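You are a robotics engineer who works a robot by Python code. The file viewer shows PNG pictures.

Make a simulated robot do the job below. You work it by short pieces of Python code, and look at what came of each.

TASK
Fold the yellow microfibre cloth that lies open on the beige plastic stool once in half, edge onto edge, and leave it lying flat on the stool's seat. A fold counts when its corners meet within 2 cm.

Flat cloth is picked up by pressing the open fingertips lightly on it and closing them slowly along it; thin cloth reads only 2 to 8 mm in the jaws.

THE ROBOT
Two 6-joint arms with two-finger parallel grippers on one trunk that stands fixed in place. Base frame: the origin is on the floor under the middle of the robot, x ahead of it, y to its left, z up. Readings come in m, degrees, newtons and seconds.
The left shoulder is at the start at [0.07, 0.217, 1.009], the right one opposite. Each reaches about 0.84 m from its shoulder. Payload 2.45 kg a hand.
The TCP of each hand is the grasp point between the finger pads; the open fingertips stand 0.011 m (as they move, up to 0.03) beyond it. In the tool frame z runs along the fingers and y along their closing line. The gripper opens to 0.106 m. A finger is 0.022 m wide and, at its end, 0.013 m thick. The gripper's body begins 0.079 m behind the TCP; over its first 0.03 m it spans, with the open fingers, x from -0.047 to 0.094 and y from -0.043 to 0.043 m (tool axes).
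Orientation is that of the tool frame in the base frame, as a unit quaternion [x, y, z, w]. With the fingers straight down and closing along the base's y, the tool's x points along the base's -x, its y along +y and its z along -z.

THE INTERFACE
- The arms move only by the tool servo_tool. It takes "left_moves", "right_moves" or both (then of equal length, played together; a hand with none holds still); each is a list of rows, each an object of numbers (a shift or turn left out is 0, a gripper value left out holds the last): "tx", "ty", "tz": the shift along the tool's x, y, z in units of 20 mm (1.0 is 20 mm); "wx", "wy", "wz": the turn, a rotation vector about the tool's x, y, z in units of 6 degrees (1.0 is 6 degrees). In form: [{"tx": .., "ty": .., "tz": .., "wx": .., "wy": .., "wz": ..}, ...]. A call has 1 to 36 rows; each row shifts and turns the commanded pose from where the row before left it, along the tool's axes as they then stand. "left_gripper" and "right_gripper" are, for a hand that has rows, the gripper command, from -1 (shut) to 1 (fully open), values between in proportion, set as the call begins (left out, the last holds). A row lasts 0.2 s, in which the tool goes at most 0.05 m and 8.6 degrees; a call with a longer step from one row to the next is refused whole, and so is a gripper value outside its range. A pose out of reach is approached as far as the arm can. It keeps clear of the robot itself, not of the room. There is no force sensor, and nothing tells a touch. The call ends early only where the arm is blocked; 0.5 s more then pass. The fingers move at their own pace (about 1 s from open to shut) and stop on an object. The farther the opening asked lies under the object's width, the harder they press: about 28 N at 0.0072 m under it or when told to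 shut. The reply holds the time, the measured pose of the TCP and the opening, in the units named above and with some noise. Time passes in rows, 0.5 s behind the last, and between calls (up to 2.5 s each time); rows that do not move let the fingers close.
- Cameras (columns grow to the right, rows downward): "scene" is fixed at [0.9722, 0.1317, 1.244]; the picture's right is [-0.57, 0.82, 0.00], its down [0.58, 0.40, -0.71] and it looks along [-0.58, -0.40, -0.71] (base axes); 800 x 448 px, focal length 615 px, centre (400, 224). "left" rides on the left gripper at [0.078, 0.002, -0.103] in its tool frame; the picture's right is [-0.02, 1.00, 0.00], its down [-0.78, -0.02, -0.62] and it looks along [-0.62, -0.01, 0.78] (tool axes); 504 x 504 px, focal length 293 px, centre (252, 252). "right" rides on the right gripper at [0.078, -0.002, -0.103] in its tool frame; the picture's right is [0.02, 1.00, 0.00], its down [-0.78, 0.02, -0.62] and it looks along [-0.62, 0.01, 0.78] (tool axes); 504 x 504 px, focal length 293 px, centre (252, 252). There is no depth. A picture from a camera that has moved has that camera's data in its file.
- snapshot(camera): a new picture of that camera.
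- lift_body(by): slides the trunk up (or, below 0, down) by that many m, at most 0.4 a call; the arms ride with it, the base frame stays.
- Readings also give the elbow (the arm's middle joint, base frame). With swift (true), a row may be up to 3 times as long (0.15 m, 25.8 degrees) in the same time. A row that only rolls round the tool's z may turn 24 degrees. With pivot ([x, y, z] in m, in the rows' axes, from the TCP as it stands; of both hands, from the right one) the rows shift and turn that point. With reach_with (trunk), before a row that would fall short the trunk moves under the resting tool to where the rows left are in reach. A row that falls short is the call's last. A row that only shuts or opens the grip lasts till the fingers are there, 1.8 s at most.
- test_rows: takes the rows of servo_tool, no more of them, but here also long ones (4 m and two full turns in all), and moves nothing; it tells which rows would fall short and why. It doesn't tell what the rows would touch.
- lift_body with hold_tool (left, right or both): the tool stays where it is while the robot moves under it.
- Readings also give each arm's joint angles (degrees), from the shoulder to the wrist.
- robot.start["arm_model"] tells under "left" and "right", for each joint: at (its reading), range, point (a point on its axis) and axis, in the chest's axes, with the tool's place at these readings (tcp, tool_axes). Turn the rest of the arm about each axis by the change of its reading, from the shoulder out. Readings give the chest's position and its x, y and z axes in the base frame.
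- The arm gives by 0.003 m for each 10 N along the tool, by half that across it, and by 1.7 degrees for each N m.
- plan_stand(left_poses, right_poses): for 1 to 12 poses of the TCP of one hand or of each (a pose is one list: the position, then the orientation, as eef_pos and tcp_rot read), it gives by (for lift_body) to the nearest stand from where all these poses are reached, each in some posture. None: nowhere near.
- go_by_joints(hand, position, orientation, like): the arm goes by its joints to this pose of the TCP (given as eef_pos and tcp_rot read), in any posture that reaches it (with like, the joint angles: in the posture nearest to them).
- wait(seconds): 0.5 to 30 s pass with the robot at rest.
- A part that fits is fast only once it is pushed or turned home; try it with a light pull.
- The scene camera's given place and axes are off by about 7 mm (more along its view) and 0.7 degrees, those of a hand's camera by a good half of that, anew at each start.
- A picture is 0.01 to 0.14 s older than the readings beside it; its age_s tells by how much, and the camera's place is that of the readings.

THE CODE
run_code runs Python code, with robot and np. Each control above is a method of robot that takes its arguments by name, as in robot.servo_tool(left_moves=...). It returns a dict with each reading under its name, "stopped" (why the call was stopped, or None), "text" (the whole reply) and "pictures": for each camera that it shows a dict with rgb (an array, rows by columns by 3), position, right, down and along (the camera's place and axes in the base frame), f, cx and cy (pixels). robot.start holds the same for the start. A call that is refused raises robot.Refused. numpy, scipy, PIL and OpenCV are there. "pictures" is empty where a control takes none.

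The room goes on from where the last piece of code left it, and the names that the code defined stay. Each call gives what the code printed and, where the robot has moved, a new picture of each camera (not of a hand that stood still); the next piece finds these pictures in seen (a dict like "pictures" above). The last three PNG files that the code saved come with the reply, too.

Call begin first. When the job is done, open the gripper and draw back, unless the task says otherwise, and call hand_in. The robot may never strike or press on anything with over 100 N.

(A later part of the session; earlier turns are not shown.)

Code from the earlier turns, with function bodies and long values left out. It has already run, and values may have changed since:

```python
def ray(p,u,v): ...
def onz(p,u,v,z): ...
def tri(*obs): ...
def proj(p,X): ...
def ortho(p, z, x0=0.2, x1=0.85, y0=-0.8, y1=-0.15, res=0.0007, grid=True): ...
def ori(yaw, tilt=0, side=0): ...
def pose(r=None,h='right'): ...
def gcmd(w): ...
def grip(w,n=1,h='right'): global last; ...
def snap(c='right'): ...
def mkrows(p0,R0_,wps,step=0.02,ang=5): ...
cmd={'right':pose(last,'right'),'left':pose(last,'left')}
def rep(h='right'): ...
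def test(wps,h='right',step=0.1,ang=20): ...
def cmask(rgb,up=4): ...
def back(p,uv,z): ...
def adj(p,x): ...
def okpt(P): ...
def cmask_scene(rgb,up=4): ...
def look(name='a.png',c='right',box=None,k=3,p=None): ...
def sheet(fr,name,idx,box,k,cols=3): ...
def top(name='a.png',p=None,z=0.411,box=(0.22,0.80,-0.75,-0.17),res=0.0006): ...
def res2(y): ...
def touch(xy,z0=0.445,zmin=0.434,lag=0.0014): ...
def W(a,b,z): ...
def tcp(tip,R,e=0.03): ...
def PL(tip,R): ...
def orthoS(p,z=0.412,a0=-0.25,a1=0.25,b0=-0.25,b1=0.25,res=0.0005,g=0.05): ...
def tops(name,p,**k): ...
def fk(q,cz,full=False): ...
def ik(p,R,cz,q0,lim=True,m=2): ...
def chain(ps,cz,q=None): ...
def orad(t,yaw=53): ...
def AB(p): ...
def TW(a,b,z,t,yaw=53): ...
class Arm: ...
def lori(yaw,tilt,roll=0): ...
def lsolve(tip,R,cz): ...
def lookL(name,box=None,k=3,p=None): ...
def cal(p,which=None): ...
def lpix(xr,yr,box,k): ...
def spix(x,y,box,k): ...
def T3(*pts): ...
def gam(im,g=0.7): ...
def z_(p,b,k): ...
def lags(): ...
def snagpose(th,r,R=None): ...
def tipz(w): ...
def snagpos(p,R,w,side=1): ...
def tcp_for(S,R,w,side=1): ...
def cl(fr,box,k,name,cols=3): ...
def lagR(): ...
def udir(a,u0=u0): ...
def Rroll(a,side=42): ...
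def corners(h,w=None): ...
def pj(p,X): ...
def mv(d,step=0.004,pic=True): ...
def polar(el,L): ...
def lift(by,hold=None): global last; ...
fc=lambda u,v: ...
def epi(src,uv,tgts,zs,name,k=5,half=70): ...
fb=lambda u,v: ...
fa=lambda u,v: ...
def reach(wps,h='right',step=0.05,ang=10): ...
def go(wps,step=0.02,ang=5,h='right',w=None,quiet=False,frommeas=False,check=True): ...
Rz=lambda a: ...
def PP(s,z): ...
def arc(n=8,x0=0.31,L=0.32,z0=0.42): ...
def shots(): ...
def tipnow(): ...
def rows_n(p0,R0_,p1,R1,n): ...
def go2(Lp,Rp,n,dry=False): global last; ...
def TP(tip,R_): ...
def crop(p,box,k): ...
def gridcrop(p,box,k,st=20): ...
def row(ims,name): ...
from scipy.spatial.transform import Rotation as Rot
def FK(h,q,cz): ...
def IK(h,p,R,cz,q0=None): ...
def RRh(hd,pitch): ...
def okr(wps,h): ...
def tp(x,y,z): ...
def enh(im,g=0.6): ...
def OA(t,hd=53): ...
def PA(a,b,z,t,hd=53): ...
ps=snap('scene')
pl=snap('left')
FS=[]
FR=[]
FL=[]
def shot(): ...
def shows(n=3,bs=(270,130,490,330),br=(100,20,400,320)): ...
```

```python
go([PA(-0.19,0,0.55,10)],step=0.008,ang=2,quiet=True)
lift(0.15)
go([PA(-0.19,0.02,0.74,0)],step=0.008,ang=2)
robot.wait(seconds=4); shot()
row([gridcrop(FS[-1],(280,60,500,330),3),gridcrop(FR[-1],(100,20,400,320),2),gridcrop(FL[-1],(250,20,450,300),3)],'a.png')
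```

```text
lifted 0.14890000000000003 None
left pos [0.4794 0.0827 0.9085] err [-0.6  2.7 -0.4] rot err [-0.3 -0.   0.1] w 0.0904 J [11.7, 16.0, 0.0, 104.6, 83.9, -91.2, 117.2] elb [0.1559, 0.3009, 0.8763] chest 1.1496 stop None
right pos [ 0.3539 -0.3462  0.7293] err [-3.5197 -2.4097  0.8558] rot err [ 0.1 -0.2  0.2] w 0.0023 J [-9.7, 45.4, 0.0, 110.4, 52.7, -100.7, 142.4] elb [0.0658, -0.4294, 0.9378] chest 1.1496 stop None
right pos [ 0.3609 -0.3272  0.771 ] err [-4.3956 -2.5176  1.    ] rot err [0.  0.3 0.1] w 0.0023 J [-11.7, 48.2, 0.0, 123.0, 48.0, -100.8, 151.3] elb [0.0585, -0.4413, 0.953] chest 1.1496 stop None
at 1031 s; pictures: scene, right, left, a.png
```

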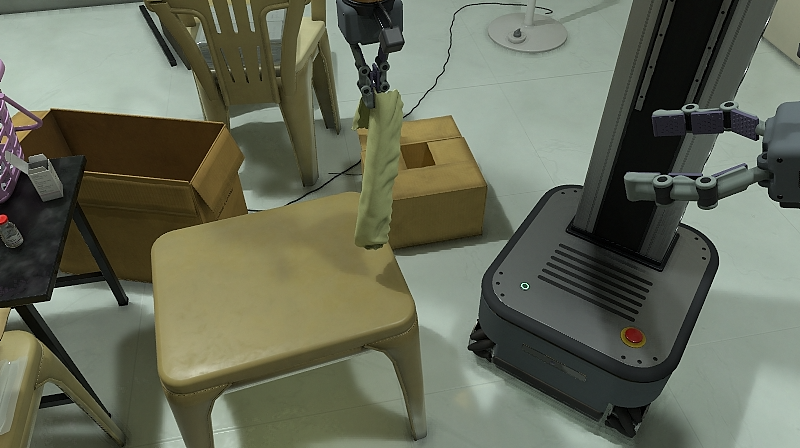

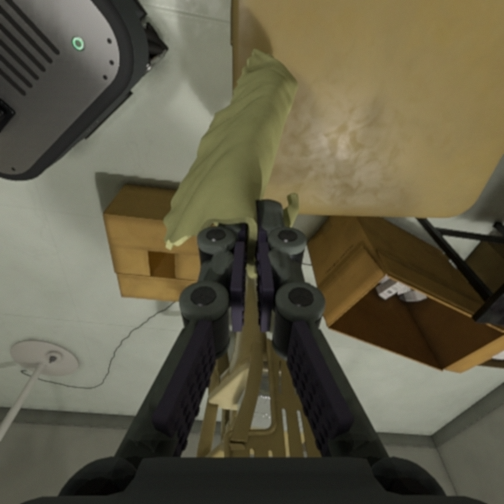

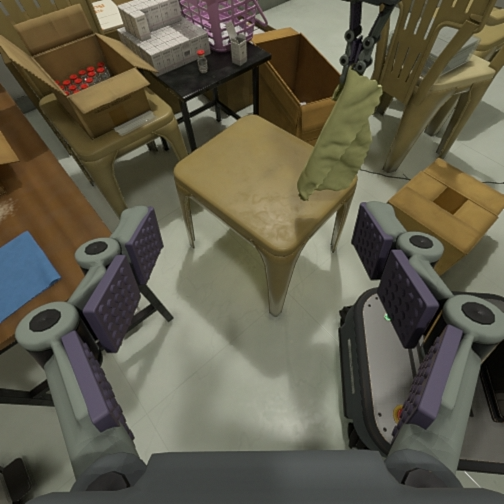

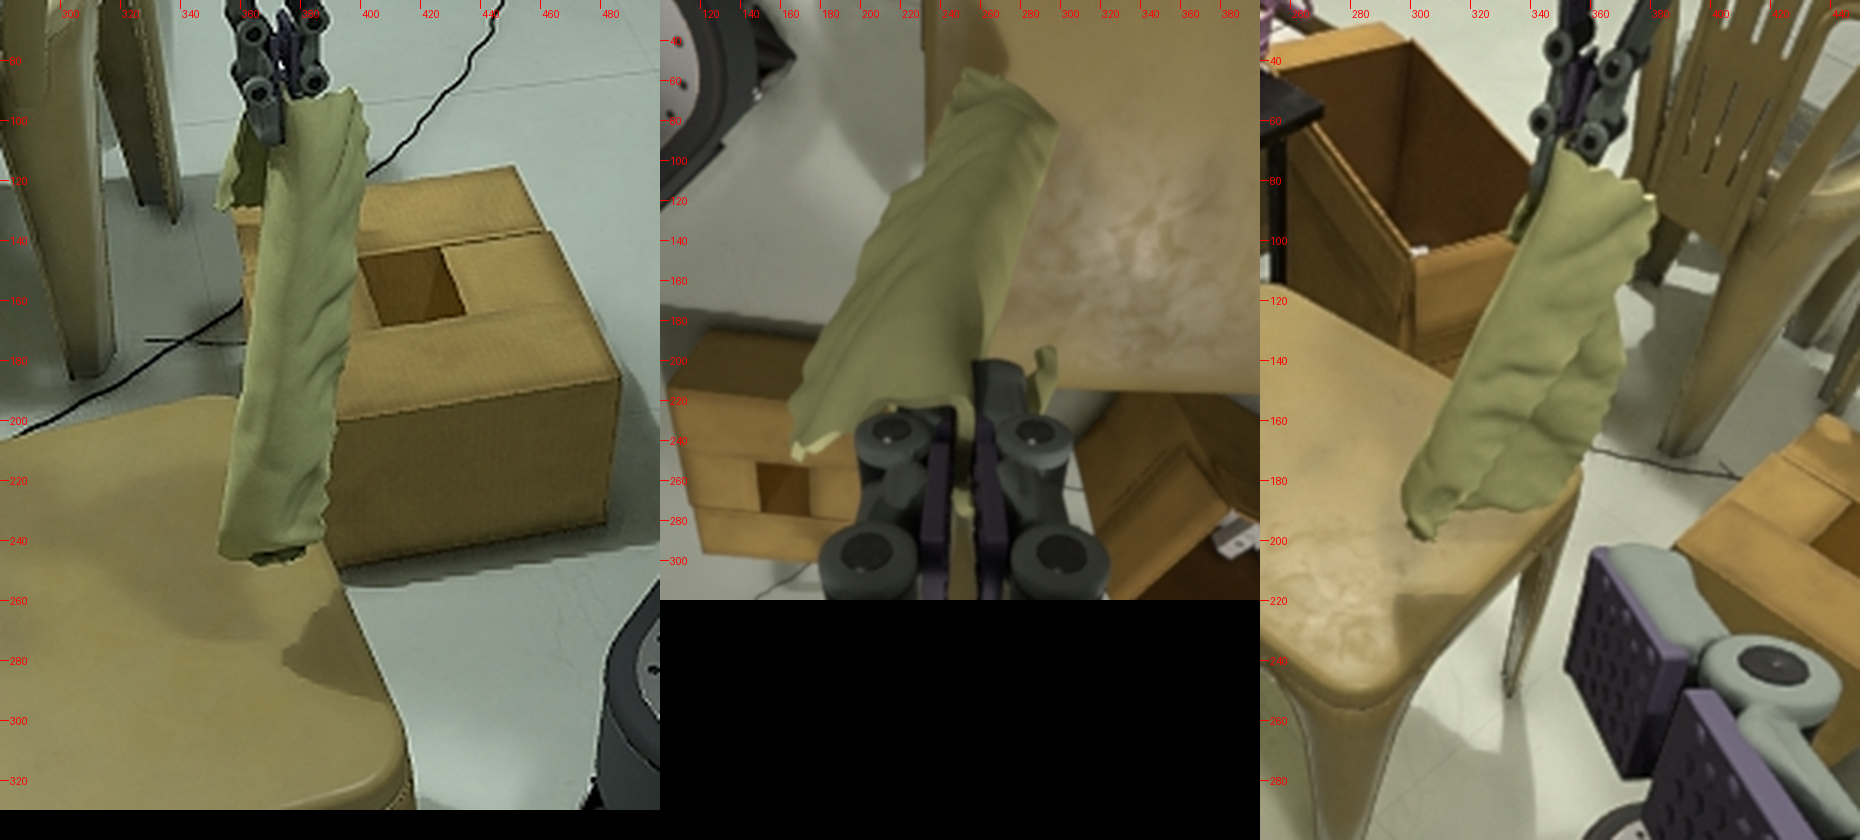

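```python
lift(0.08)
pV=np.array([0.47,-0.17,0.81])
go([(pV,RRh(20,90))],step=0.009,ang=2.0)
go([(np.array([0.43,0.04,0.79]),lori(-84,88,-180))],h='left',step=0.02,ang=5)
FS=[];FR=[];FL=[]
robot.wait(seconds=4); shot()
for hd in [70,130,190,250]:
    go([(pV,RRh(hd,90))],step=0.009,ang=2.5,quiet=True); robot.wait(seconds=3); shot()
rep('right')
row([gridcrop(p,(160,70,320,340),2) for p in FL],'a.png')
row([gridcrop(p,(350,110,500,330),2) for p in FS],'b.png')
```

```text
lifted 0.07960000000000012 None
left pos [0.4794 0.081  0.9886] err [-0.6  1.   0.1] rot err [-0.3  0.1 -0.1] w 0.0904 J [11.6, 15.9, 0.0, 104.8, 83.8, -91.3, 117.3] elb [0.1552, 0.2972, 0.9561] chest 1.2292 stop None
right pos [ 0.3614 -0.3268  0.8517] err [-3.8956 -2.1176  2.1   ] rot err [0.1 0.4 0.1] w 0.0023 J [-11.6, 48.2, 0.0, 123.0, 48.1, -100.9, 151.3] elb [0.0574, -0.44, 1.0286] chest 1.2292 stop None
right pos [ 0.4662 -0.1728  0.8118] err [-3.8 -2.8  1.8] rot err [-0.2 -0.3  0.1] w 0.0023 J [10.0, -9.7, 0.0, 100.7, -10.4, -110.2, 157.8] elb [0.1501, -0.1669, 0.9492] chest 1.2289 stop None
left pos [0.4298 0.0423 0.7902] err [-0.2  2.3  0.2] rot err [-0.3 -0.4  0.1] w 0.0904 J [2.1, 5.3, 0.0, 68.2, 95.4, -85.6, 69.9] elb [0.1103, 0.2471, 0.9353] chest 1.2289 stop None
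right pos [ 0.4652 -0.1734  0.8132] err [-4.8 -3.4  3.2] rot err [ 0.   0.2 -0.2] w 0.0023 J [10.5, -9.4, 0.0, 100.3, -9.9, -110.7, -71.6] elb [0.1516, -0.1682, 0.9464] chest 1.2289 stop None
at 1080 s; pictures: scene, right, left, a.png, b.png
```

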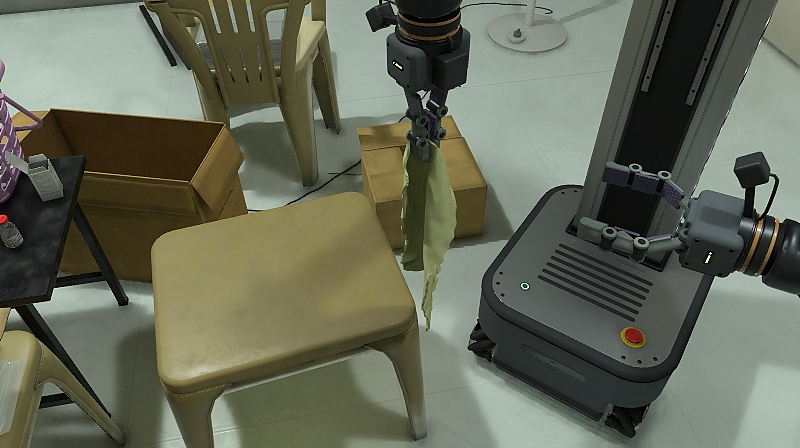

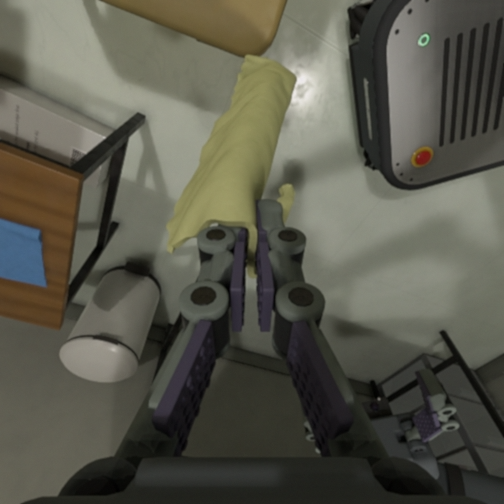

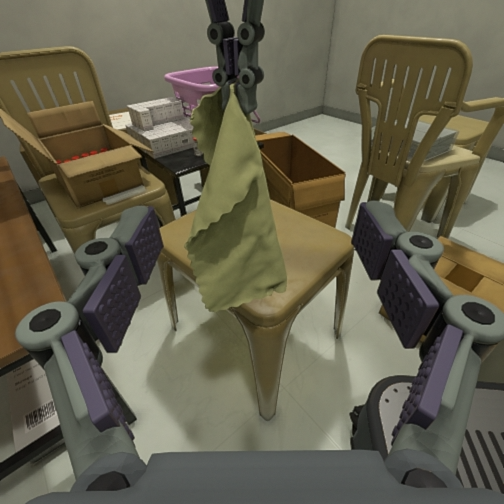

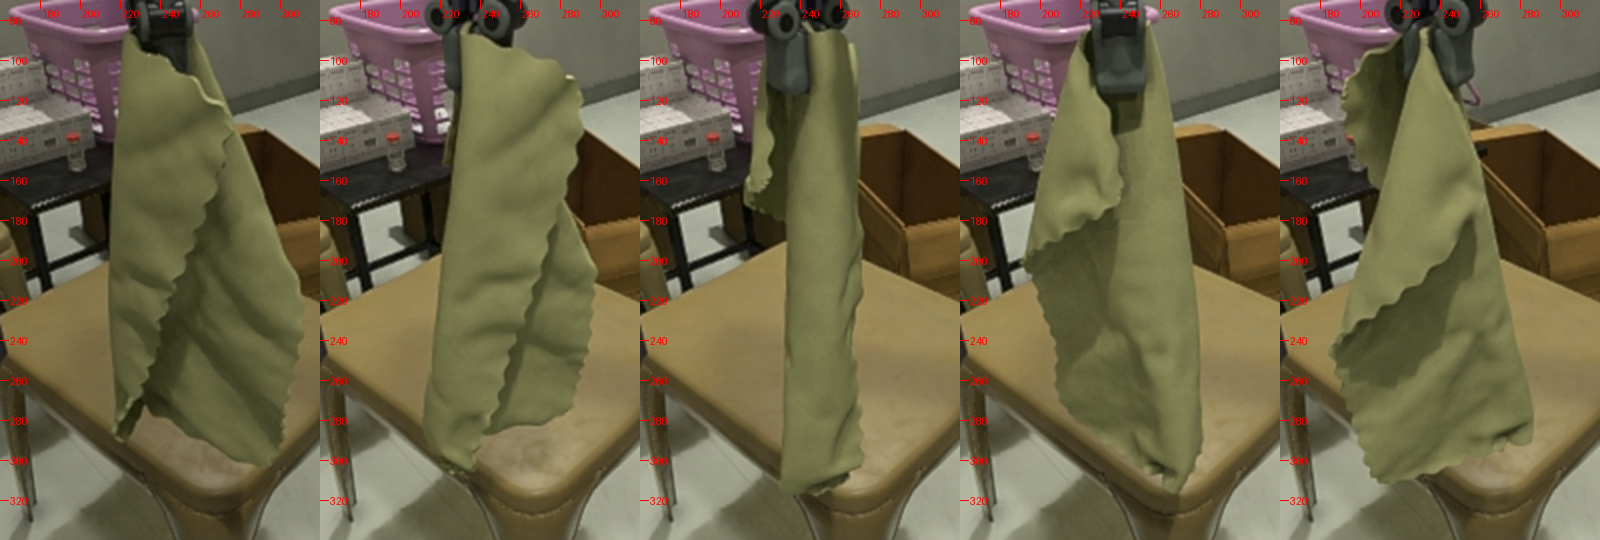

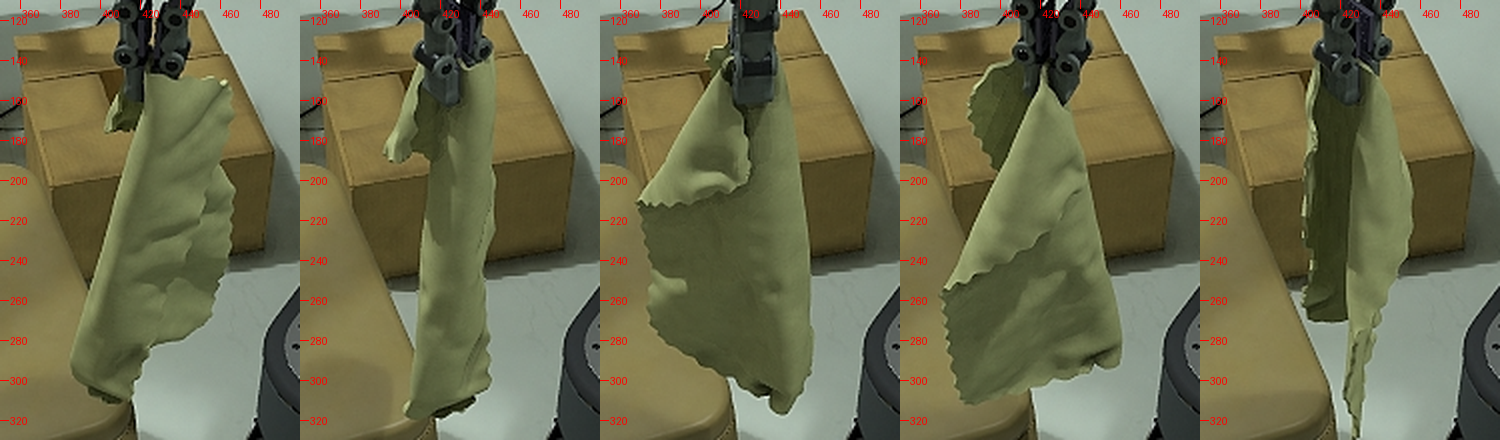

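```python
def Rf(hd,pitch,roll=0):
    # tool z heading hd, pitched down by pitch; roll 0 = camera on top; roll about tool z
    return RRh(hd,pitch)*Rot.from_euler('z',roll,degrees=True)
print(np.degrees((Rf(-84,2,0)*lori(-84,88,-180).inv()).magnitude()))
def okq(q,e): return e<2e-3 and q[1]>=-10 and q[3]>=12 and -114<=q[5]<=54 and abs(q[4])<=160 and abs(q[6])<=168
qL1=np.array([25,-8,0,30,100,-80,70.]); qR1=np.array([0,40,0,70,130,-100,90.])
for cz in [0.78,0.85,0.92]:
  for psi in [60,75,90]:
    for xl in [0.42,0.47]:
        u=np.array([np.cos(np.radians(psi)),np.sin(np.radians(psi)),0])
        RLn=Rf(psi-180,0,0); yl=None
        for y in np.arange(-0.14,-0.03,0.01):
            q,e,P=IK('left',np.array([xl,y,0.44])-RLn.apply([0,0,0.03]),RLn,cz,qL1)
            if okq(q,e): yl=y;break
        if yl is None: print(cz,psi,xl,'no left',q.round(0),round(e,3)); continue
        s=f'{cz} psi{psi} xl{xl} yl{yl:.2f} L{q.round(0)}'
        for pit in [15,25,35,45,60]:
            Rn=Rf(psi,pit,0); pr_=np.array([xl,yl,0.44])-0.245*u
            q2,e2,P2=IK('right',pr_-Rn.apply([0,0,0.03]),Rn,cz,qR1)
            if okq(q2,e2): break
        print(s,'pit',pit,okq(q2,e2),q2.round(0),AB(pr_)[:2] )
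```

```text
3.0005292854401115e-14
0.78 psi60 xl0.42 yl-0.08 L[  29.   -9.    0.   49.   77. -113.   77.] pit 60 False [-22.  90.   0. 127.  94. -73. 150.] [-0.2637  0.0052]
0.78 60 0.47 no left [  51.   -3.    0.   11.   75. -113.   60.] 0.013
0.78 psi75 xl0.42 yl-0.09 L[  13.   -9.    0.   70.   80. -102.   84.] pit 60 False [-22.  90.   0. 108. 115. -69. 109.] [-0.1958  0.0132]
0.78 psi75 xl0.47 yl-0.11 L[ 26. -10.   0.  52.  79. -99.  79.] pit 15 True [-13.  60.   0.  74. 140. -85.  70.] [-0.1438  0.0273]
0.78 psi90 xl0.42 yl-0.08 L[  0.  -8.   0.  87.  82. -90.  87.] pit 15 True [  10.   46.    0.   60.  117. -107.   74.] [-0.1461  0.0527]
0.78 psi90 xl0.47 yl-0.10 L[ 10. -10.   0.  74.  81. -87.  85.] pit 25 True [  25.   43.    0.   52.   99. -110.   74.] [-0.0942  0.0668]
0.85 60 0.42 no left [  43.   -3.    0.   11.   71. -110.   51.] 0.022
0.85 60 0.47 no left [  46.   -2.    0.   11.   72. -103.   54.] 0.189
0.85 psi75 xl0.42 yl-0.11 L[ 20. -10.   0.  48.  77. -98.  69.] pit 15 True [-17.  53.   0.  67. 136. -88.  61.] [-0.1837 -0.0028]
0.85 psi75 xl0.47 yl-0.08 L[ 41.  -5.   0.  14.  80. -97.  55.] pit 15 True [ -6.  46.   0.  66. 126. -88.  67.] [-0.1619  0.0513]
0.85 psi90 xl0.42 yl-0.10 L[  4.  -9.   0.  69.  81. -87.  74.] pit 25 True [  14.   43.    0.   51.  101. -106.   65.] [-0.1341  0.0367]
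0.85 psi90 xl0.47 yl-0.11 L[ 16.  -9.   0.  54.  83. -85.  70.] pit 25 True [  41.   36.    0.   18.   79. -111.   52.] [-0.0881  0.0588]
0.92 60 0.42 no left [ 39.  -2.   0.  11.  68. -99.  47.] 0.226
0.92 60 0.47 no left [ 42.  -2.   0.  11.  69. -92.  49.] 0.378
0.92 75 0.42 no left [ 35.  -1.   0.  11.  79. -98.  45.] 0.049
0.92 75 0.47 no left [ 38.  -0.   0.  11.  79. -91.  48.] 0.191
0.92 psi90 xl0.42 yl-0.12 L[ 14.  -9.   0.  41.  84. -83.  56.] pit 35 True [  19.   39.    0.   41.   85. -101.   56.] [-0.122   0.0207]
0.92 90 0.47 no left [ 34.  -0.   0.  11.  90. -89.  45.] 0.011
at 1080 s; pictures: none, as the robot has not moved
```

```python
print(Rf(90,45,-90).as_matrix().round(2))
cz=1.0
for dz in [-0.1,0.0,0.1]:
  for x in [0.42,0.50]:
    for pit in [35,50]:
        best=None
        for y in np.arange(0.08,-0.16,-0.02):
            q,e,P=IK('right',np.array([x,y,cz+dz]),Rf(90,pit,-90),cz,np.array([40,-5,0,90,60,-100,30.]))
            if okq(q,e): best=y;break
        print('R dz',dz,'x',x,'pit',pit,'ymax',None if best is None else round(best,2),q.round(0))
for dz in [-0.37,-0.27,-0.17]:
  for x in [0.42,0.50]:
    for hdL,pit in [(-90,-45),(-90,-60),(-60,-45),(-60,-60),(-30,-45)]:
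        best=None
        for y in np.arange(-0.12,0.14,0.02):
            q,e,P=IK('left',np.array([x,y,cz+dz]),Rf(hdL,pit,0),cz,np.array([20,-5,0,60,140,-90,60.]))
            q[6]=0
            if okq(q,e): best=y;break
        q,e,P=IK('left',np.array([x,y,cz+dz]),Rf(hdL,pit,0),cz,np.array([20,-5,0,60,140,-90,60.]))
        if best is not None: print('L dz',dz,'x',x,hdL,pit,'ymin',round(best,2),q.round(0))
```

```text
[[-1.   -0.    0.  ]
 [ 0.    0.71  0.71]
 [-0.    0.71 -0.71]]
R dz -0.1 x 0.42 pit 35 ymax -0.08 [  28.   16.    0.  122.   85. -112.   57.]
R dz -0.1 x 0.42 pit 50 ymax None [  35.   23.    0.  120.   86. -123.   58.]
R dz -0.1 x 0.5 pit 35 ymax -0.1 [  39.   14.    0.  102.   80. -114.   46.]
R dz -0.1 x 0.5 pit 50 ymax None [  45.   14.    0.  101.   71. -127.   45.]
R dz 0.0 x 0.42 pit 35 ymax -0.12 [  46.   26.    0.  116.  101. -112.   68.]
R dz 0.0 x 0.42 pit 50 ymax None [  54.   19.    0.  113.   93. -131.   72.]
R dz 0.0 x 0.5 pit 35 ymax None [  54.   20.    0.   96.   91. -118.   55.]
R dz 0.0 x 0.5 pit 50 ymax None [  61.   12.    0.   94.   76. -133.   55.]
R dz 0.1 x 0.42 pit 35 ymax None [  65.   24.    0.  104.  106. -118.   77.]
R dz 0.1 x 0.42 pit 50 ymax None [  74.   14.    0.  100.   96. -137.   81.]
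R dz 0.1 x 0.5 pit 35 ymax None [  71.   17.    0.   85.   91. -123.   62.]
R dz 0.1 x 0.5 pit 50 ymax None [  79.   10.    0.   81.   77. -137.   60.]
L dz -0.37 x 0.42 -60 -45 ymin 0.0 [  4.  -9.   0.  44. 134. -98.  37.]
L dz -0.37 x 0.42 -30 -45 ymin 0.06 [ -8.  -9.   0.  57. 152. -87.  18.]
L dz -0.37 x 0.5 -30 -45 ymin 0.04 [ 12. -10.   0.  33. 154. -90.  13.]
L dz -0.27 x 0.42 -90 -45 ymin 0.0 [   5.   -8.    0.   65.  126. -101.   74.]
L dz -0.27 x 0.42 -90 -60 ymin 0.02 [  10.  -10.    0.   52.  137. -110.   70.]
L dz -0.27 x 0.42 -60 -45 ymin 0.02 [-10. -10.   0.  81. 132. -83.  55.]
L dz -0.27 x 0.42 -60 -60 ymin 0.06 [ -3.  -8.   0.  67. 146. -97.  50.]
L dz -0.27 x 0.42 -30 -45 ymin 0.1 [-21.  -7.   0.  91. 151. -70.  30.]
L dz -0.27 x 0.5 -90 -45 ymin -0.02 [  27.   -8.    0.   34.  125. -104.   65.]
L dz -0.27 x 0.5 -60 -45 ymin 0.02 [  6.  -8.   0.  65. 135. -82.  53.]
L dz -0.27 x 0.5 -60 -60 ymin 0.04 [  17.   -9.    0.   43.  147. -100.   44.]
L dz -0.27 x 0.5 -30 -45 ymin 0.08 [ -6.  -9.   0.  77. 150. -68.  29.]
L dz -0.17 x 0.42 -90 -45 ymin 0.02 [ -0.  -8.   0.  90. 127. -90.  90.]
L dz -0.17 x 0.42 -90 -60 ymin 0.06 [  1.  -8.   0.  83. 142. -95.  86.]
L dz -0.17 x 0.42 -60 -45 ymin 0.06 [-15.  -6.   0. 105. 133. -70.  69.]
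L dz -0.17 x 0.42 -60 -60 ymin 0.08 [-10.  -8.   0.  94. 146. -81.  61.]
L dz -0.17 x 0.42 -30 -45 ymin 0.12 [-26.  -6.   0. 113. 147. -56.  40.]
L dz -0.17 x 0.5 -90 -45 ymin 0.0 [ 16.  -8.   0.  70. 127. -91.  85.]
L dz -0.17 x 0.5 -90 -60 ymin 0.04 [ 18.  -8.   0.  61. 142. -97.  81.]
L dz -0.17 x 0.5 -60 -45 ymin 0.04 [  0.  -8.   0.  90. 131. -69.  68.]
L dz -0.17 x 0.5 -60 -60 ymin 0.06 [  6.  -9.   0.  77. 145. -81.  58.]
L dz -0.17 x 0.5 -30 -45 ymin 0.1 [-11.  -9.   0. 101. 144. -53.  41.]
at 1080 s; pictures: none, as the robot has not moved
```

```python
for dz in [-0.06,0.0]:
  for x in [0.44,0.52]:
    for hd in [45,60,75,90]:
      s=f'dz {dz} x {x} hd {hd}: '
      for y in [-0.06,-0.03,0.0]:
        best=None
        for pit in np.arange(55,-1,-5):
            q,e,P=IK('right',np.array([x,y,cz+dz]),Rf(hd,pit,-90),cz,np.array([40,-5,0,90,60,-100,30.]))
            if okq(q,e): best=pit;break
        s+=f' y{y}:{best}'
      print(s)
for dz in [-0.33,-0.27]:
  for x in [0.42,0.46,0.52]:
    for hd in [-60,-75,-90,-105]:
      s=f'L dz {dz} x {x} hd {hd}: '
      for y in [-0.03,0.0,0.03]:
        best=None
        for pit in np.arange(-70,1,5):
            q,e,P=IK('left',np.array([x,y,cz+dz]),Rf(hd,pit,0),cz,np.array([20,-5,0,60,140,-90,60.])); q[6]=0
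            if okq(q,e): best=pit;break
        s+=f' y{y}:{best}'
      print(s)
```

```text
dz -0.06 x 0.44 hd 45:  y-0.06:10 y-0.03:None y0.0:None
dz -0.06 x 0.44 hd 60:  y-0.06:30 y-0.03:20 y0.0:None
dz -0.06 x 0.44 hd 75:  y-0.06:30 y-0.03:30 y0.0:20
dz -0.06 x 0.44 hd 90:  y-0.06:30 y-0.03:25 y0.0:20
dz -0.06 x 0.52 hd 45:  y-0.06:25 y-0.03:None y0.0:None
dz -0.06 x 0.52 hd 60:  y-0.06:35 y-0.03:30 y0.0:None
dz -0.06 x 0.52 hd 75:  y-0.06:35 y-0.03:30 y0.0:30
dz -0.06 x 0.52 hd 90:  y-0.06:30 y-0.03:30 y0.0:30
dz 0.0 x 0.44 hd 45:  y-0.06:10 y-0.03:None y0.0:None
dz 0.0 x 0.44 hd 60:  y-0.06:25 y-0.03:20 y0.0:None
dz 0.0 x 0.44 hd 75:  y-0.06:30 y-0.03:25 y0.0:20
dz 0.0 x 0.44 hd 90:  y-0.06:25 y-0.03:25 y0.0:20
dz 0.0 x 0.52 hd 45:  y-0.06:25 y-0.03:None y0.0:None
dz 0.0 x 0.52 hd 60:  y-0.06:30 y-0.03:30 y0.0:None
dz 0.0 x 0.52 hd 75:  y-0.06:30 y-0.03:30 y0.0:30
dz 0.0 x 0.52 hd 90:  y-0.06:25 y-0.03:25 y0.0:25
L dz -0.33 x 0.42 hd -60:  y-0.03:None y0.0:-40 y0.03:-60
L dz -0.33 x 0.42 hd -75:  y-0.03:-35 y0.0:-55 y0.03:-55
L dz -0.33 x 0.42 hd -90:  y-0.03:-45 y0.0:-45 y0.03:-45
L dz -0.33 x 0.42 hd -105:  y-0.03:-35 y0.0:-30 y0.03:-25
L dz -0.33 x 0.46 hd -60:  y-0.03:None y0.0:-45 y0.03:-55
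L dz -0.33 x 0.46 hd -75:  y-0.03:-45 y0.0:-50 y0.03:-50
L dz -0.33 x 0.46 hd -90:  y-0.03:-40 y0.0:-40 y0.03:-40
L dz -0.33 x 0.46 hd -105:  y-0.03:-25 y0.0:-25 y0.03:-20
L dz -0.33 x 0.52 hd -60:  y-0.03:-30 y0.0:-45 y0.03:-45
L dz -0.33 x 0.52 hd -75:  y-0.03:-35 y0.0:-35 y0.03:-40
L dz -0.33 x 0.52 hd -90:  y-0.03:-25 y0.0:-25 y0.03:-25
L dz -0.33 x 0.52 hd -105:  y-0.03:-5 y0.0:-5 y0.03:-5
L dz -0.27 x 0.42 hd -60:  y-0.03:None y0.0:-20 y0.03:-50
L dz -0.27 x 0.42 hd -75:  y-0.03:-20 y0.0:-45 y0.03:-60
L dz -0.27 x 0.42 hd -90:  y-0.03:-35 y0.0:-50 y0.03:-60
L dz -0.27 x 0.42 hd -105:  y-0.03:-40 y0.0:-45 y0.03:-45
L dz -0.27 x 0.46 hd -60:  y-0.03:None y0.0:-30 y0.03:-55
L dz -0.27 x 0.46 hd -75:  y-0.03:-30 y0.0:-50 y0.03:-60
L dz -0.27 x 0.46 hd -90:  y-0.03:-40 y0.0:-55 y0.03:-60
L dz -0.27 x 0.46 hd -105:  y-0.03:-45 y0.0:-40 y0.03:-40
L dz -0.27 x 0.52 hd -60:  y-0.03:None y0.0:-45 y0.03:-60
L dz -0.27 x 0.52 hd -75:  y-0.03:-40 y0.0:-55 y0.03:-55
L dz -0.27 x 0.52 hd -90:  y-0.03:-40 y0.0:-45 y0.03:-45
L dz -0.27 x 0.52 hd -105:  y-0.03:-25 y0.0:-25 y0.03:-25
at 1080 s; pictures: none, as the robot has not moved
```

```python
go([(np.array([0.42,0.20,0.88]),Rf(-75,0,0))],h='left',step=0.02,ang=5,quiet=True)
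go([(pV,RRh(170,90))],step=0.009,ang=3,quiet=True)
wps=[(np.array([0.49,-0.13,0.90]),Rf(80,60,-90)),(np.array([0.50,-0.08,1.0]),Rf(80,40,-90))]
print(reach(wps,'right'))
go(wps,step=0.01,ang=2.2)
lift(-0.15)
wps=[(np.array([0.50,-0.02,1.06]),Rf(80,27,-90))]
print(reach(wps,'right'))
go(wps,step=0.01,ang=2.2)
lift(-0.08)
robot.wait(seconds=4); shot()
row([gridcrop(FS[-1],(450,0,700,330),3),gridcrop(FR[-1],(100,60,400,360),2)],'a.png')
```

```text
every row is in reach
right pos [ 0.495  -0.0815  1.0029] err [-5.  -1.5  2.9] rot err [-0. -0. -0.] w 0.0023 J [19.6, 7.8, 0.0, 110.2, 60.1, -105.7, 38.7] elb [0.1954, -0.2565, 0.9611] chest 1.2296 stop None
lifted -0.14800000000000013 None
left pos [0.4178 0.2032 0.729 ] err [-2.2  3.2 -3. ] rot err [-0.3 -0.3  0.2] w 0.0904 J [-10.4, 33.7, 0.0, 85.4, 127.7, -77.9, 75.1] elb [0.0546, 0.3811, 0.8314] chest 1.0816 stop None
right pos [ 0.4952 -0.0809  0.8548] err [-4.8 -0.9  2.8] rot err [ 0.1 -0.1 -0.2] w 0.0023 J [19.5, 7.9, 0.0, 110.1, 60.3, -105.4, 38.5] elb [0.1933, -0.2572, 0.8132] chest 1.0816 stop None
every row is in reach
right pos [ 0.4944 -0.0212  1.0608] err [-5.6 -1.2  0.8] rot err [-0.3 -0.3  0.1] w 0.0023 J [42.8, -1.2, 0.0, 112.0, 67.9, -110.6, 62.9] elb [0.2943, -0.2114, 0.8842] chest 1.0816 stop None
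lifted -0.08129999999999993 None
left pos [0.4188 0.2035 0.649 ] err [-1.2  3.5 -1.7] rot err [-0.3 -0.3  0.2] w 0.0904 J [-10.5, 33.8, 0.0, 85.8, 127.8, -77.8, 75.3] elb [0.0547, 0.3791, 0.7489] chest 1.0003 stop None
right pos [ 0.4952 -0.0205  0.9822] err [-4.8 -0.5  3.5] rot err [-0.2 -0.4  0.2] w 0.0023 J [43.1, -1.2, 0.0, 111.9, 67.9, -110.6, 63.0] elb [0.296, -0.2085, 0.8023] chest 1.0003 stop None
at 1108 s; pictures: scene, right, left, a.png
```

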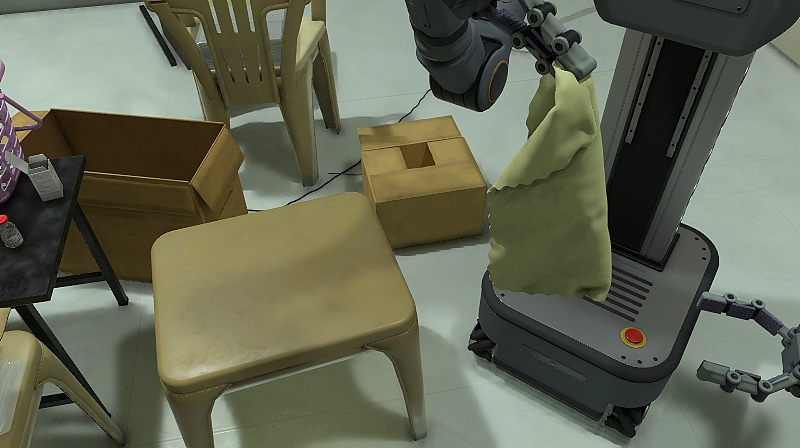

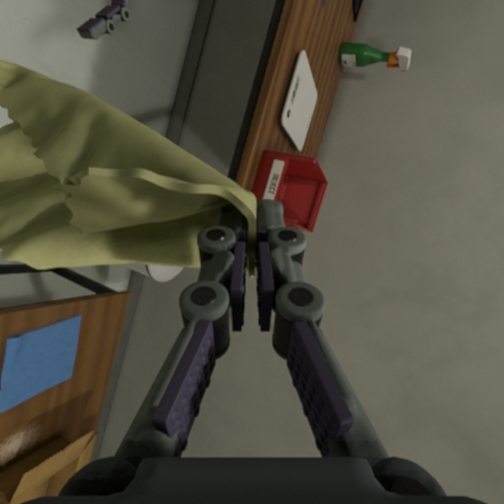

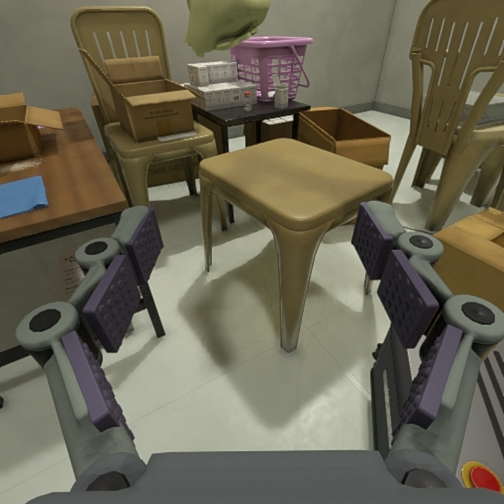

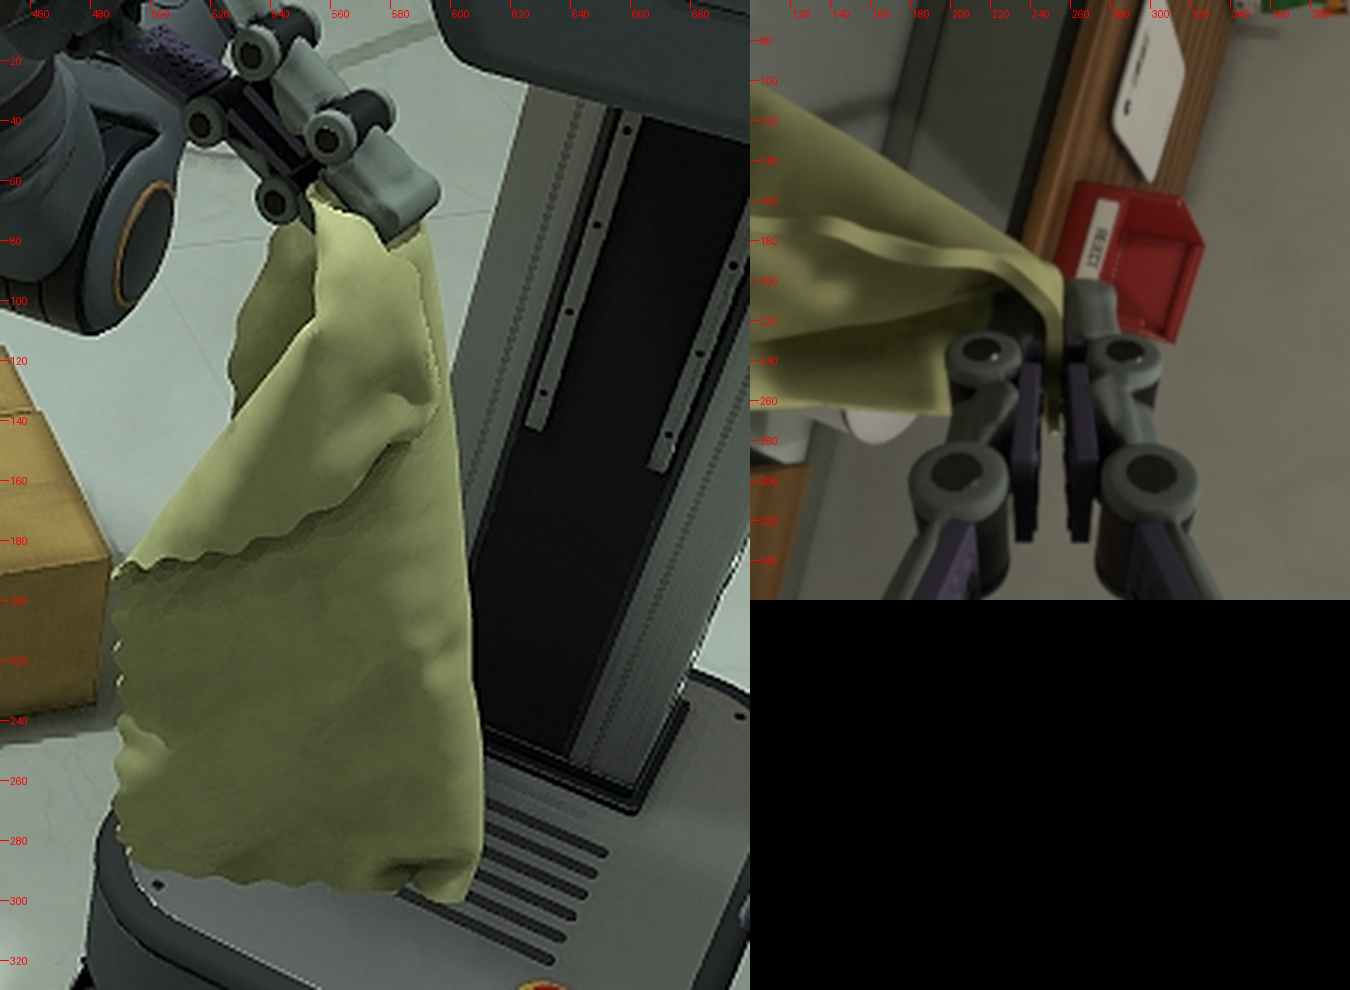

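```python
VL=[]
for p,R_ in [((0.42,0.10,0.68),Rf(-65,-45,0)),((0.49,0.08,0.69),Rf(-85,-48,0))]:
    wps=[(np.array(p),R_)]
    t=reach(wps,'left'); print(t)
    if 'every' in t:
        go(wps,h='left',step=0.02,ang=5); robot.wait(seconds=1); VL.append(snap('left'))
ps=snap('scene')
row([gridcrop(p,(120,40,380,300),3,10) for p in VL],'a.png')
```

```text
every row is in reach
left pos [0.4193 0.1029 0.6785] err [-0.7  2.9 -1.5] rot err [-0.2 -0.2  0.4] w 0.0904 J [-3.4, 3.0, 0.0, 65.6, 143.3, -94.7, 54.1] elb [0.083, 0.2359, 0.7016] chest 0.9998 stop None
every row is in reach
left pos [0.4869 0.0839 0.691 ] err [-3.1  3.9  1. ] rot err [0.1 0.  0.1] w 0.0904 J [28.3, 1.1, 0.0, 23.7, 133.8, -115.0, 60.0] elb [0.2356, 0.2257, 0.7529] chest 0.9998 stop None
at 1114 s; pictures: scene, left, a.png
```

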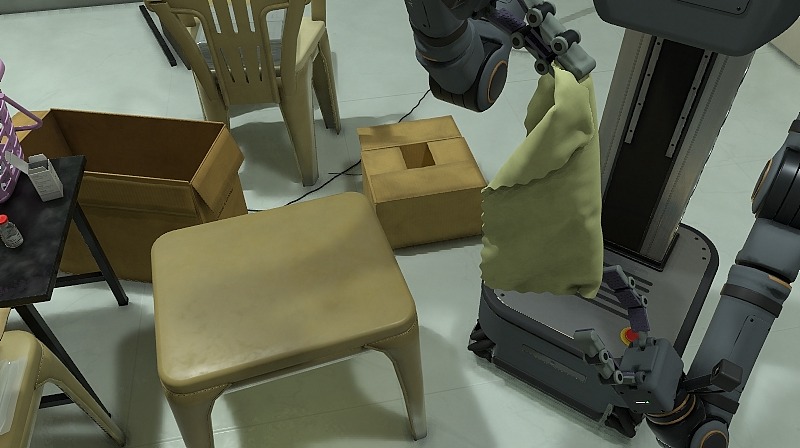

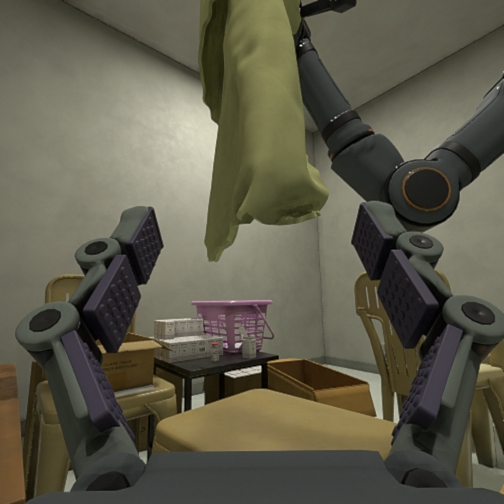

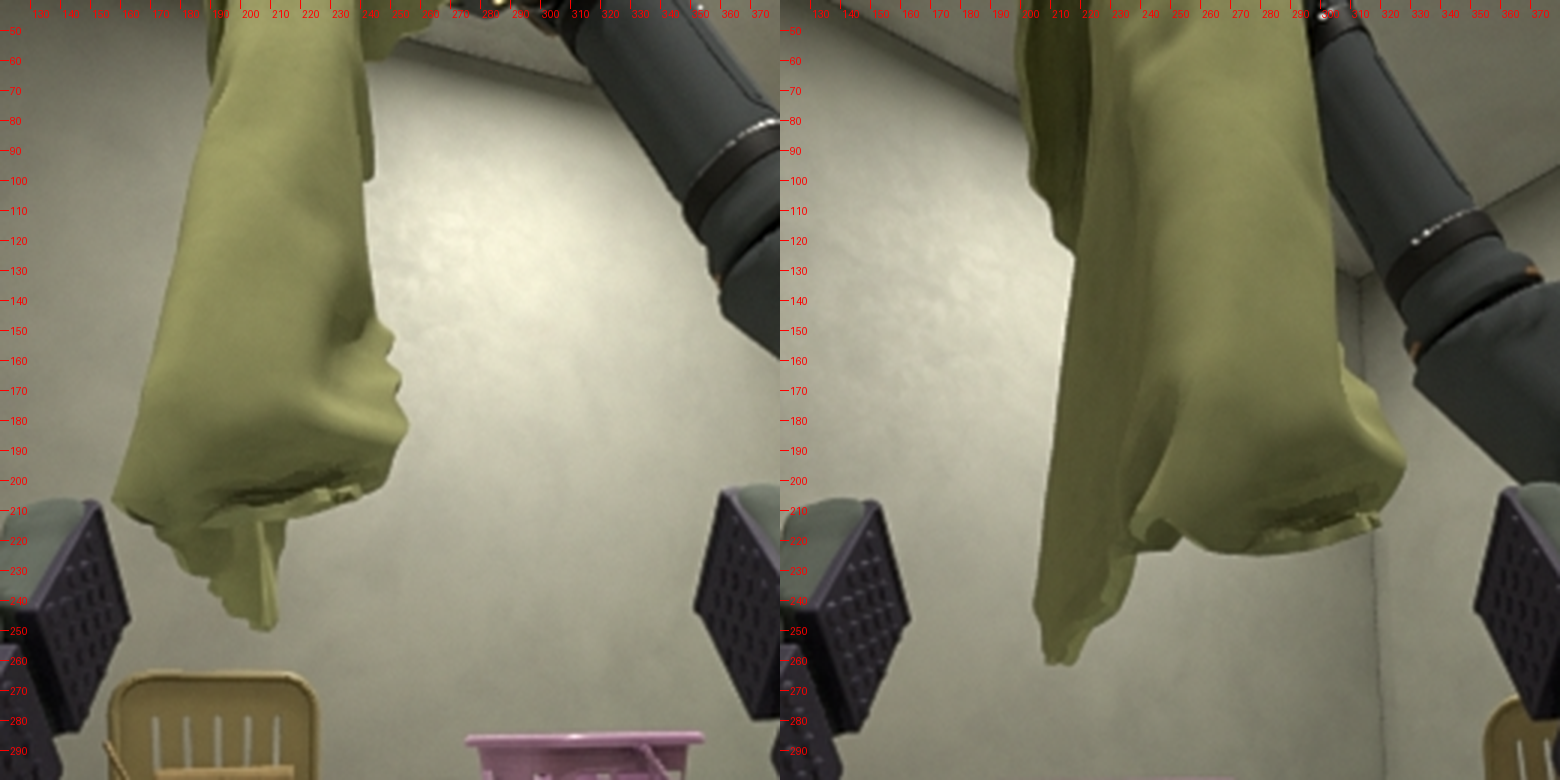

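```python
robot.wait(seconds=12)
VL=[];VS=[]
for p,R_ in [((0.54,0.08,0.72),Rf(-95,-30,0)),((0.46,0.08,0.69),Rf(-72,-48,0))]:
    wps=[(np.array(p),R_)]
    t=reach(wps,'left'); print(t)
    if 'every' in t:
        go(wps,h='left',step=0.015,ang=4); robot.wait(seconds=2); VL.append(snap('left')); VS.append(snap('scene'))
row([gridcrop(p,(150,130,350,330),4,10) for p in VL],'a.png')
row([gridcrop(p,(470,220,630,320),5,10) for p in VS],'b.png')
```

```text
every row is in reach
left pos [0.5379 0.0836 0.7186] err [-2.1  3.6 -1.4] rot err [-0.6 -0.2  0.4] w 0.0904 J [47.3, 4.9, 0.0, 7.4, 115.0, -115.1, 62.1] elb [0.3082, 0.2405, 0.8211] chest 1.0007 stop None
every row is in reach
left pos [0.4582 0.0824 0.6904] err [-1.8  2.4  0.4] rot err [-0.4  0.   0.4] w 0.0904 J [8.3, 0.2, 0.0, 52.9, 140.4, -100.3, 57.7] elb [0.1453, 0.218, 0.7075] chest 0.9999 stop None
at 1136 s; pictures: scene, left, a.png, b.png
```

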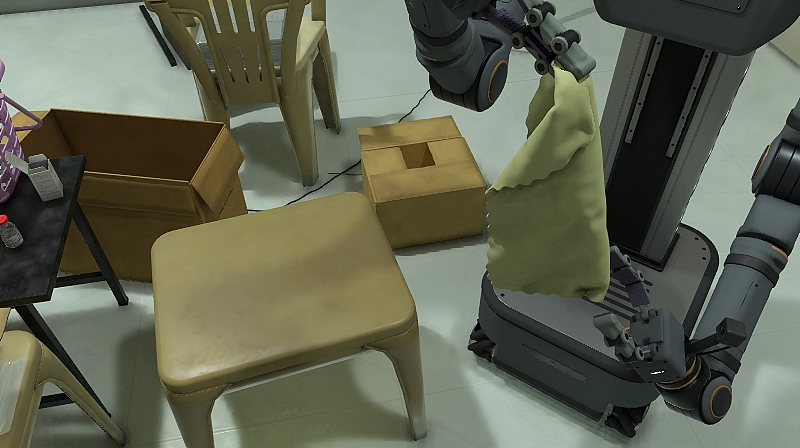

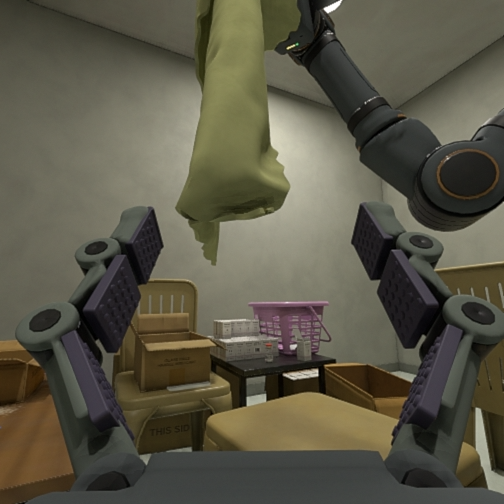

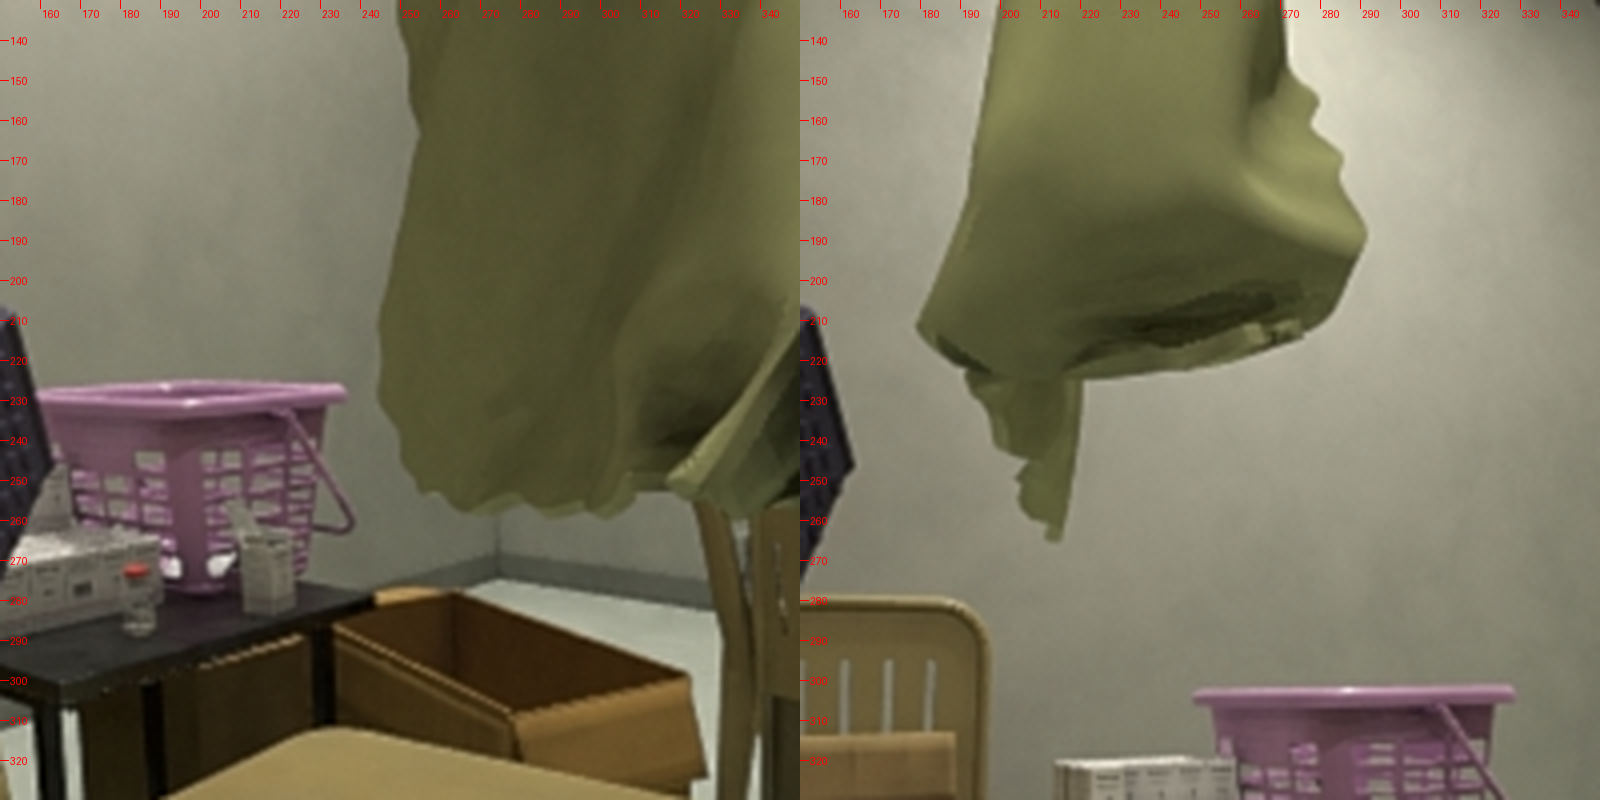

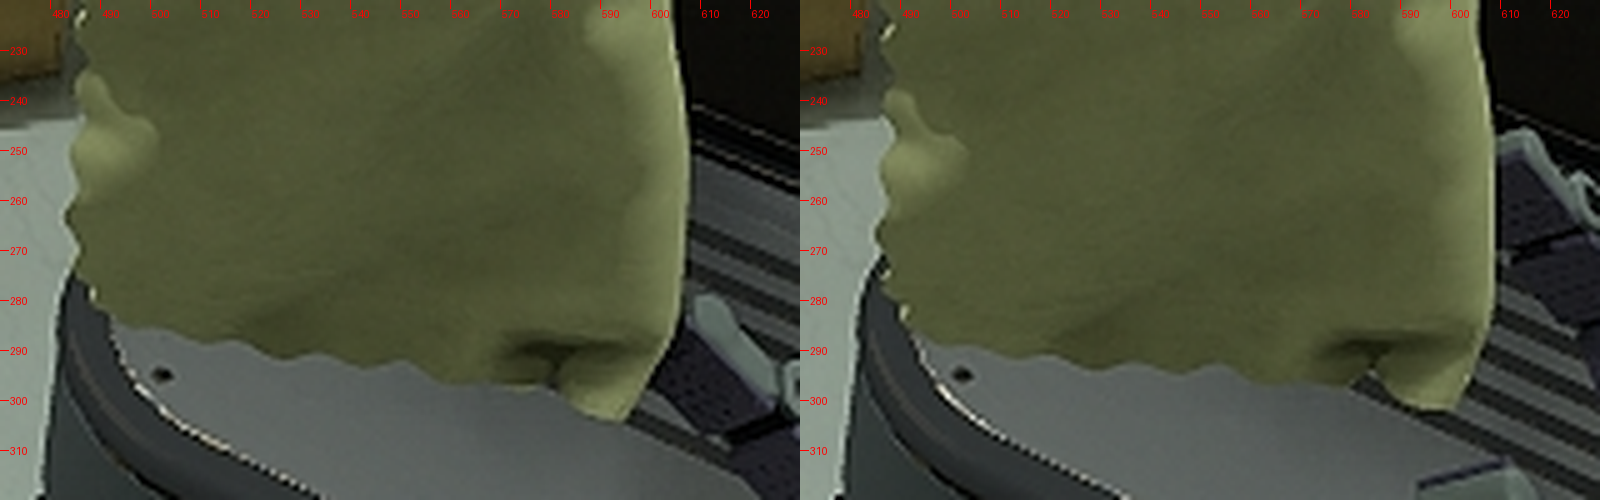

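```python
s0,s1=cal(VS[0],'scene'),cal(VS[1],'scene')
K4a=tri((VL[0],255,252),(s0,493,285)); Ca=tri((VL[0],318,250),(s0,594,304))
K4b=tri((VL[1],213,265),(s1,495,287)); Cb=tri((VL[1],179,211),(s1,600,302))
for n,v in [('K4a',K4a),('Ca',Ca),('K4b',K4b),('Cb',Cb)]: print(n,v[0],np.round(v[1],4))
for l in [(267,258),(285,258),(301,259),(308,254)]:
    for s in [(510,289),(527,292),(543,293),(561,297),(576,298)]:
        X_,rs=tri((VL[0],*l),(s0,*s)); print(l,s,X_.round(3),round(rs[0]*1000,1),end=' | ')
    print()
print('K3',tri((VL[1],275,214),(VL[1],275,214.01)) if 0 else '')
print(tipnow())
```

```text
K4a [ 0.5323 -0.039   0.6974] [0.0031 0.0031]
Ca [0.5088 0.0704 0.7131] [0.0024 0.0024]
K4b [ 0.5367 -0.0353  0.6976] [0.0009 0.0009]
Cb [0.5022 0.074  0.7112] [0.0015 0.0015]
(267, 258) (510, 289) [ 0.524 -0.021  0.695] 3.4 | (267, 258) (527, 292) [ 0.525 -0.001  0.699] 0.9 | (267, 258) (543, 293) [0.524 0.016 0.704] 2.4 | (267, 258) (561, 297) [0.525 0.036 0.709] 4.5 | (267, 258) (576, 298) [0.525 0.052 0.713] 7.3 | 
(285, 258) (510, 289) [ 0.514 -0.022  0.69 ] 9.0 | (285, 258) (527, 292) [ 0.515 -0.002  0.696] 6.0 | (285, 258) (543, 293) [0.515 0.015 0.701] 2.3 | (285, 258) (561, 297) [0.517 0.035 0.706] 0.3 | (285, 258) (576, 298) [0.517 0.051 0.71 ] 3.5 | 
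(301, 259) (510, 289) [ 0.504 -0.023  0.686] 13.8 | (301, 259) (527, 292) [ 0.506 -0.003  0.692] 10.3 | (301, 259) (543, 293) [0.507 0.014 0.697] 6.3 | (301, 259) (561, 297) [0.509 0.035 0.702] 3.2 | (301, 259) (576, 298) [0.51  0.05  0.707] 0.3 | 
(308, 254) (510, 289) [ 0.502 -0.023  0.689] 17.3 | (308, 254) (527, 292) [ 0.504 -0.003  0.694] 13.5 | (308, 254) (543, 293) [0.505 0.015 0.699] 9.2 | (308, 254) (561, 297) [0.507 0.035 0.704] 5.9 | (308, 254) (576, 298) [0.508 0.05  0.708] 2.1 | 
K3 
[0.5046 0.0063 0.9651]
at 1136 s; pictures: none, as the robot has not moved
```

```python
S5=np.array([0.510,0.051,0.707])
for czz in [1.0,0.97,0.94]:
    q,e,P=IK('right',cmd['right'][0],cmd['right'][1],czz); print('cz',czz,'R',q.round(0),round(e,4))
    for pit in [-55,-62,-70]:
        Rn=Rf(-75,pit,0); s=''
        for d in [-0.05,-0.02,0.02]:
            q,e,P=IK('left',S5+Rn.apply([0,0,d-0.03]),Rn,czz); s+=f' {okq(q,e)} {q.round(0)}'
        print('  ',pit,s)
```

```text
cz 1.0 R [  43.   -1.    0.  110.   67. -110.   62.] 0.0
   -55  False [  29.    1.    0.   11.  139. -112.   48.] False [  31.   -1.    0.   11.  139. -113.   48.] False [  34.   -4.    0.   11.  139. -114.   48.]
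   -62  False [  28.   -1.    0.   11.  143. -111.   49.] False [  30.   -3.    0.   11.  143. -113.   49.] False [  33.   -5.    0.   11.  143. -115.   49.]
   -70  False [  27.   -3.    0.   11.  148. -110.   50.] False [  29.   -5.    0.   11.  148. -113.   50.] False [  32.   -7.    0.   11.  148. -115.   50.]
cz 0.97 R [  48.   -1.    0.  108.   68. -111.   65.] 0.0
   -55  False [  32.    0.    0.   11.  140. -115.   49.] False [  34.   -2.    0.   11.  140. -116.   49.] True [  23.   -4.    0.   36.  141. -105.   58.]
   -62  False [  30.   -2.    0.   11.  144. -115.   50.] False [  33.   -3.    0.   11.  144. -116.   50.] False [  36.   -6.    0.   11.  144. -117.   50.]
   -70  False [  29.   -4.    0.   11.  149. -114.   51.] False [  31.   -6.    0.   11.  149. -116.   51.] False [  35.   -8.    0.   11.  149. -118.   51.]
cz 0.94 R [  53.   -1.    0.  106.   70. -112.   68.] 0.0
   -55  False [  28.   -0.    0.   22.  142. -114.   54.] True [  21.   -2.    0.   39.  143. -105.   60.] True [ 18.  -4.   0.  51. 142. -98.  63.]
   -62  False [  33.   -2.    0.   11.  145. -118.   51.] False [  35.   -4.    0.   11.  145. -119.   51.] True [  22.   -6.    0.   40.  146. -105.   60.]
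   -70  False [  32.   -5.    0.   11.  150. -117.   52.] False [  34.   -6.    0.   11.  150. -119.   52.] False [  32.   -9.    0.   21.  151. -116.   55.]
at 1136 s; pictures: none, as the robot has not moved
```

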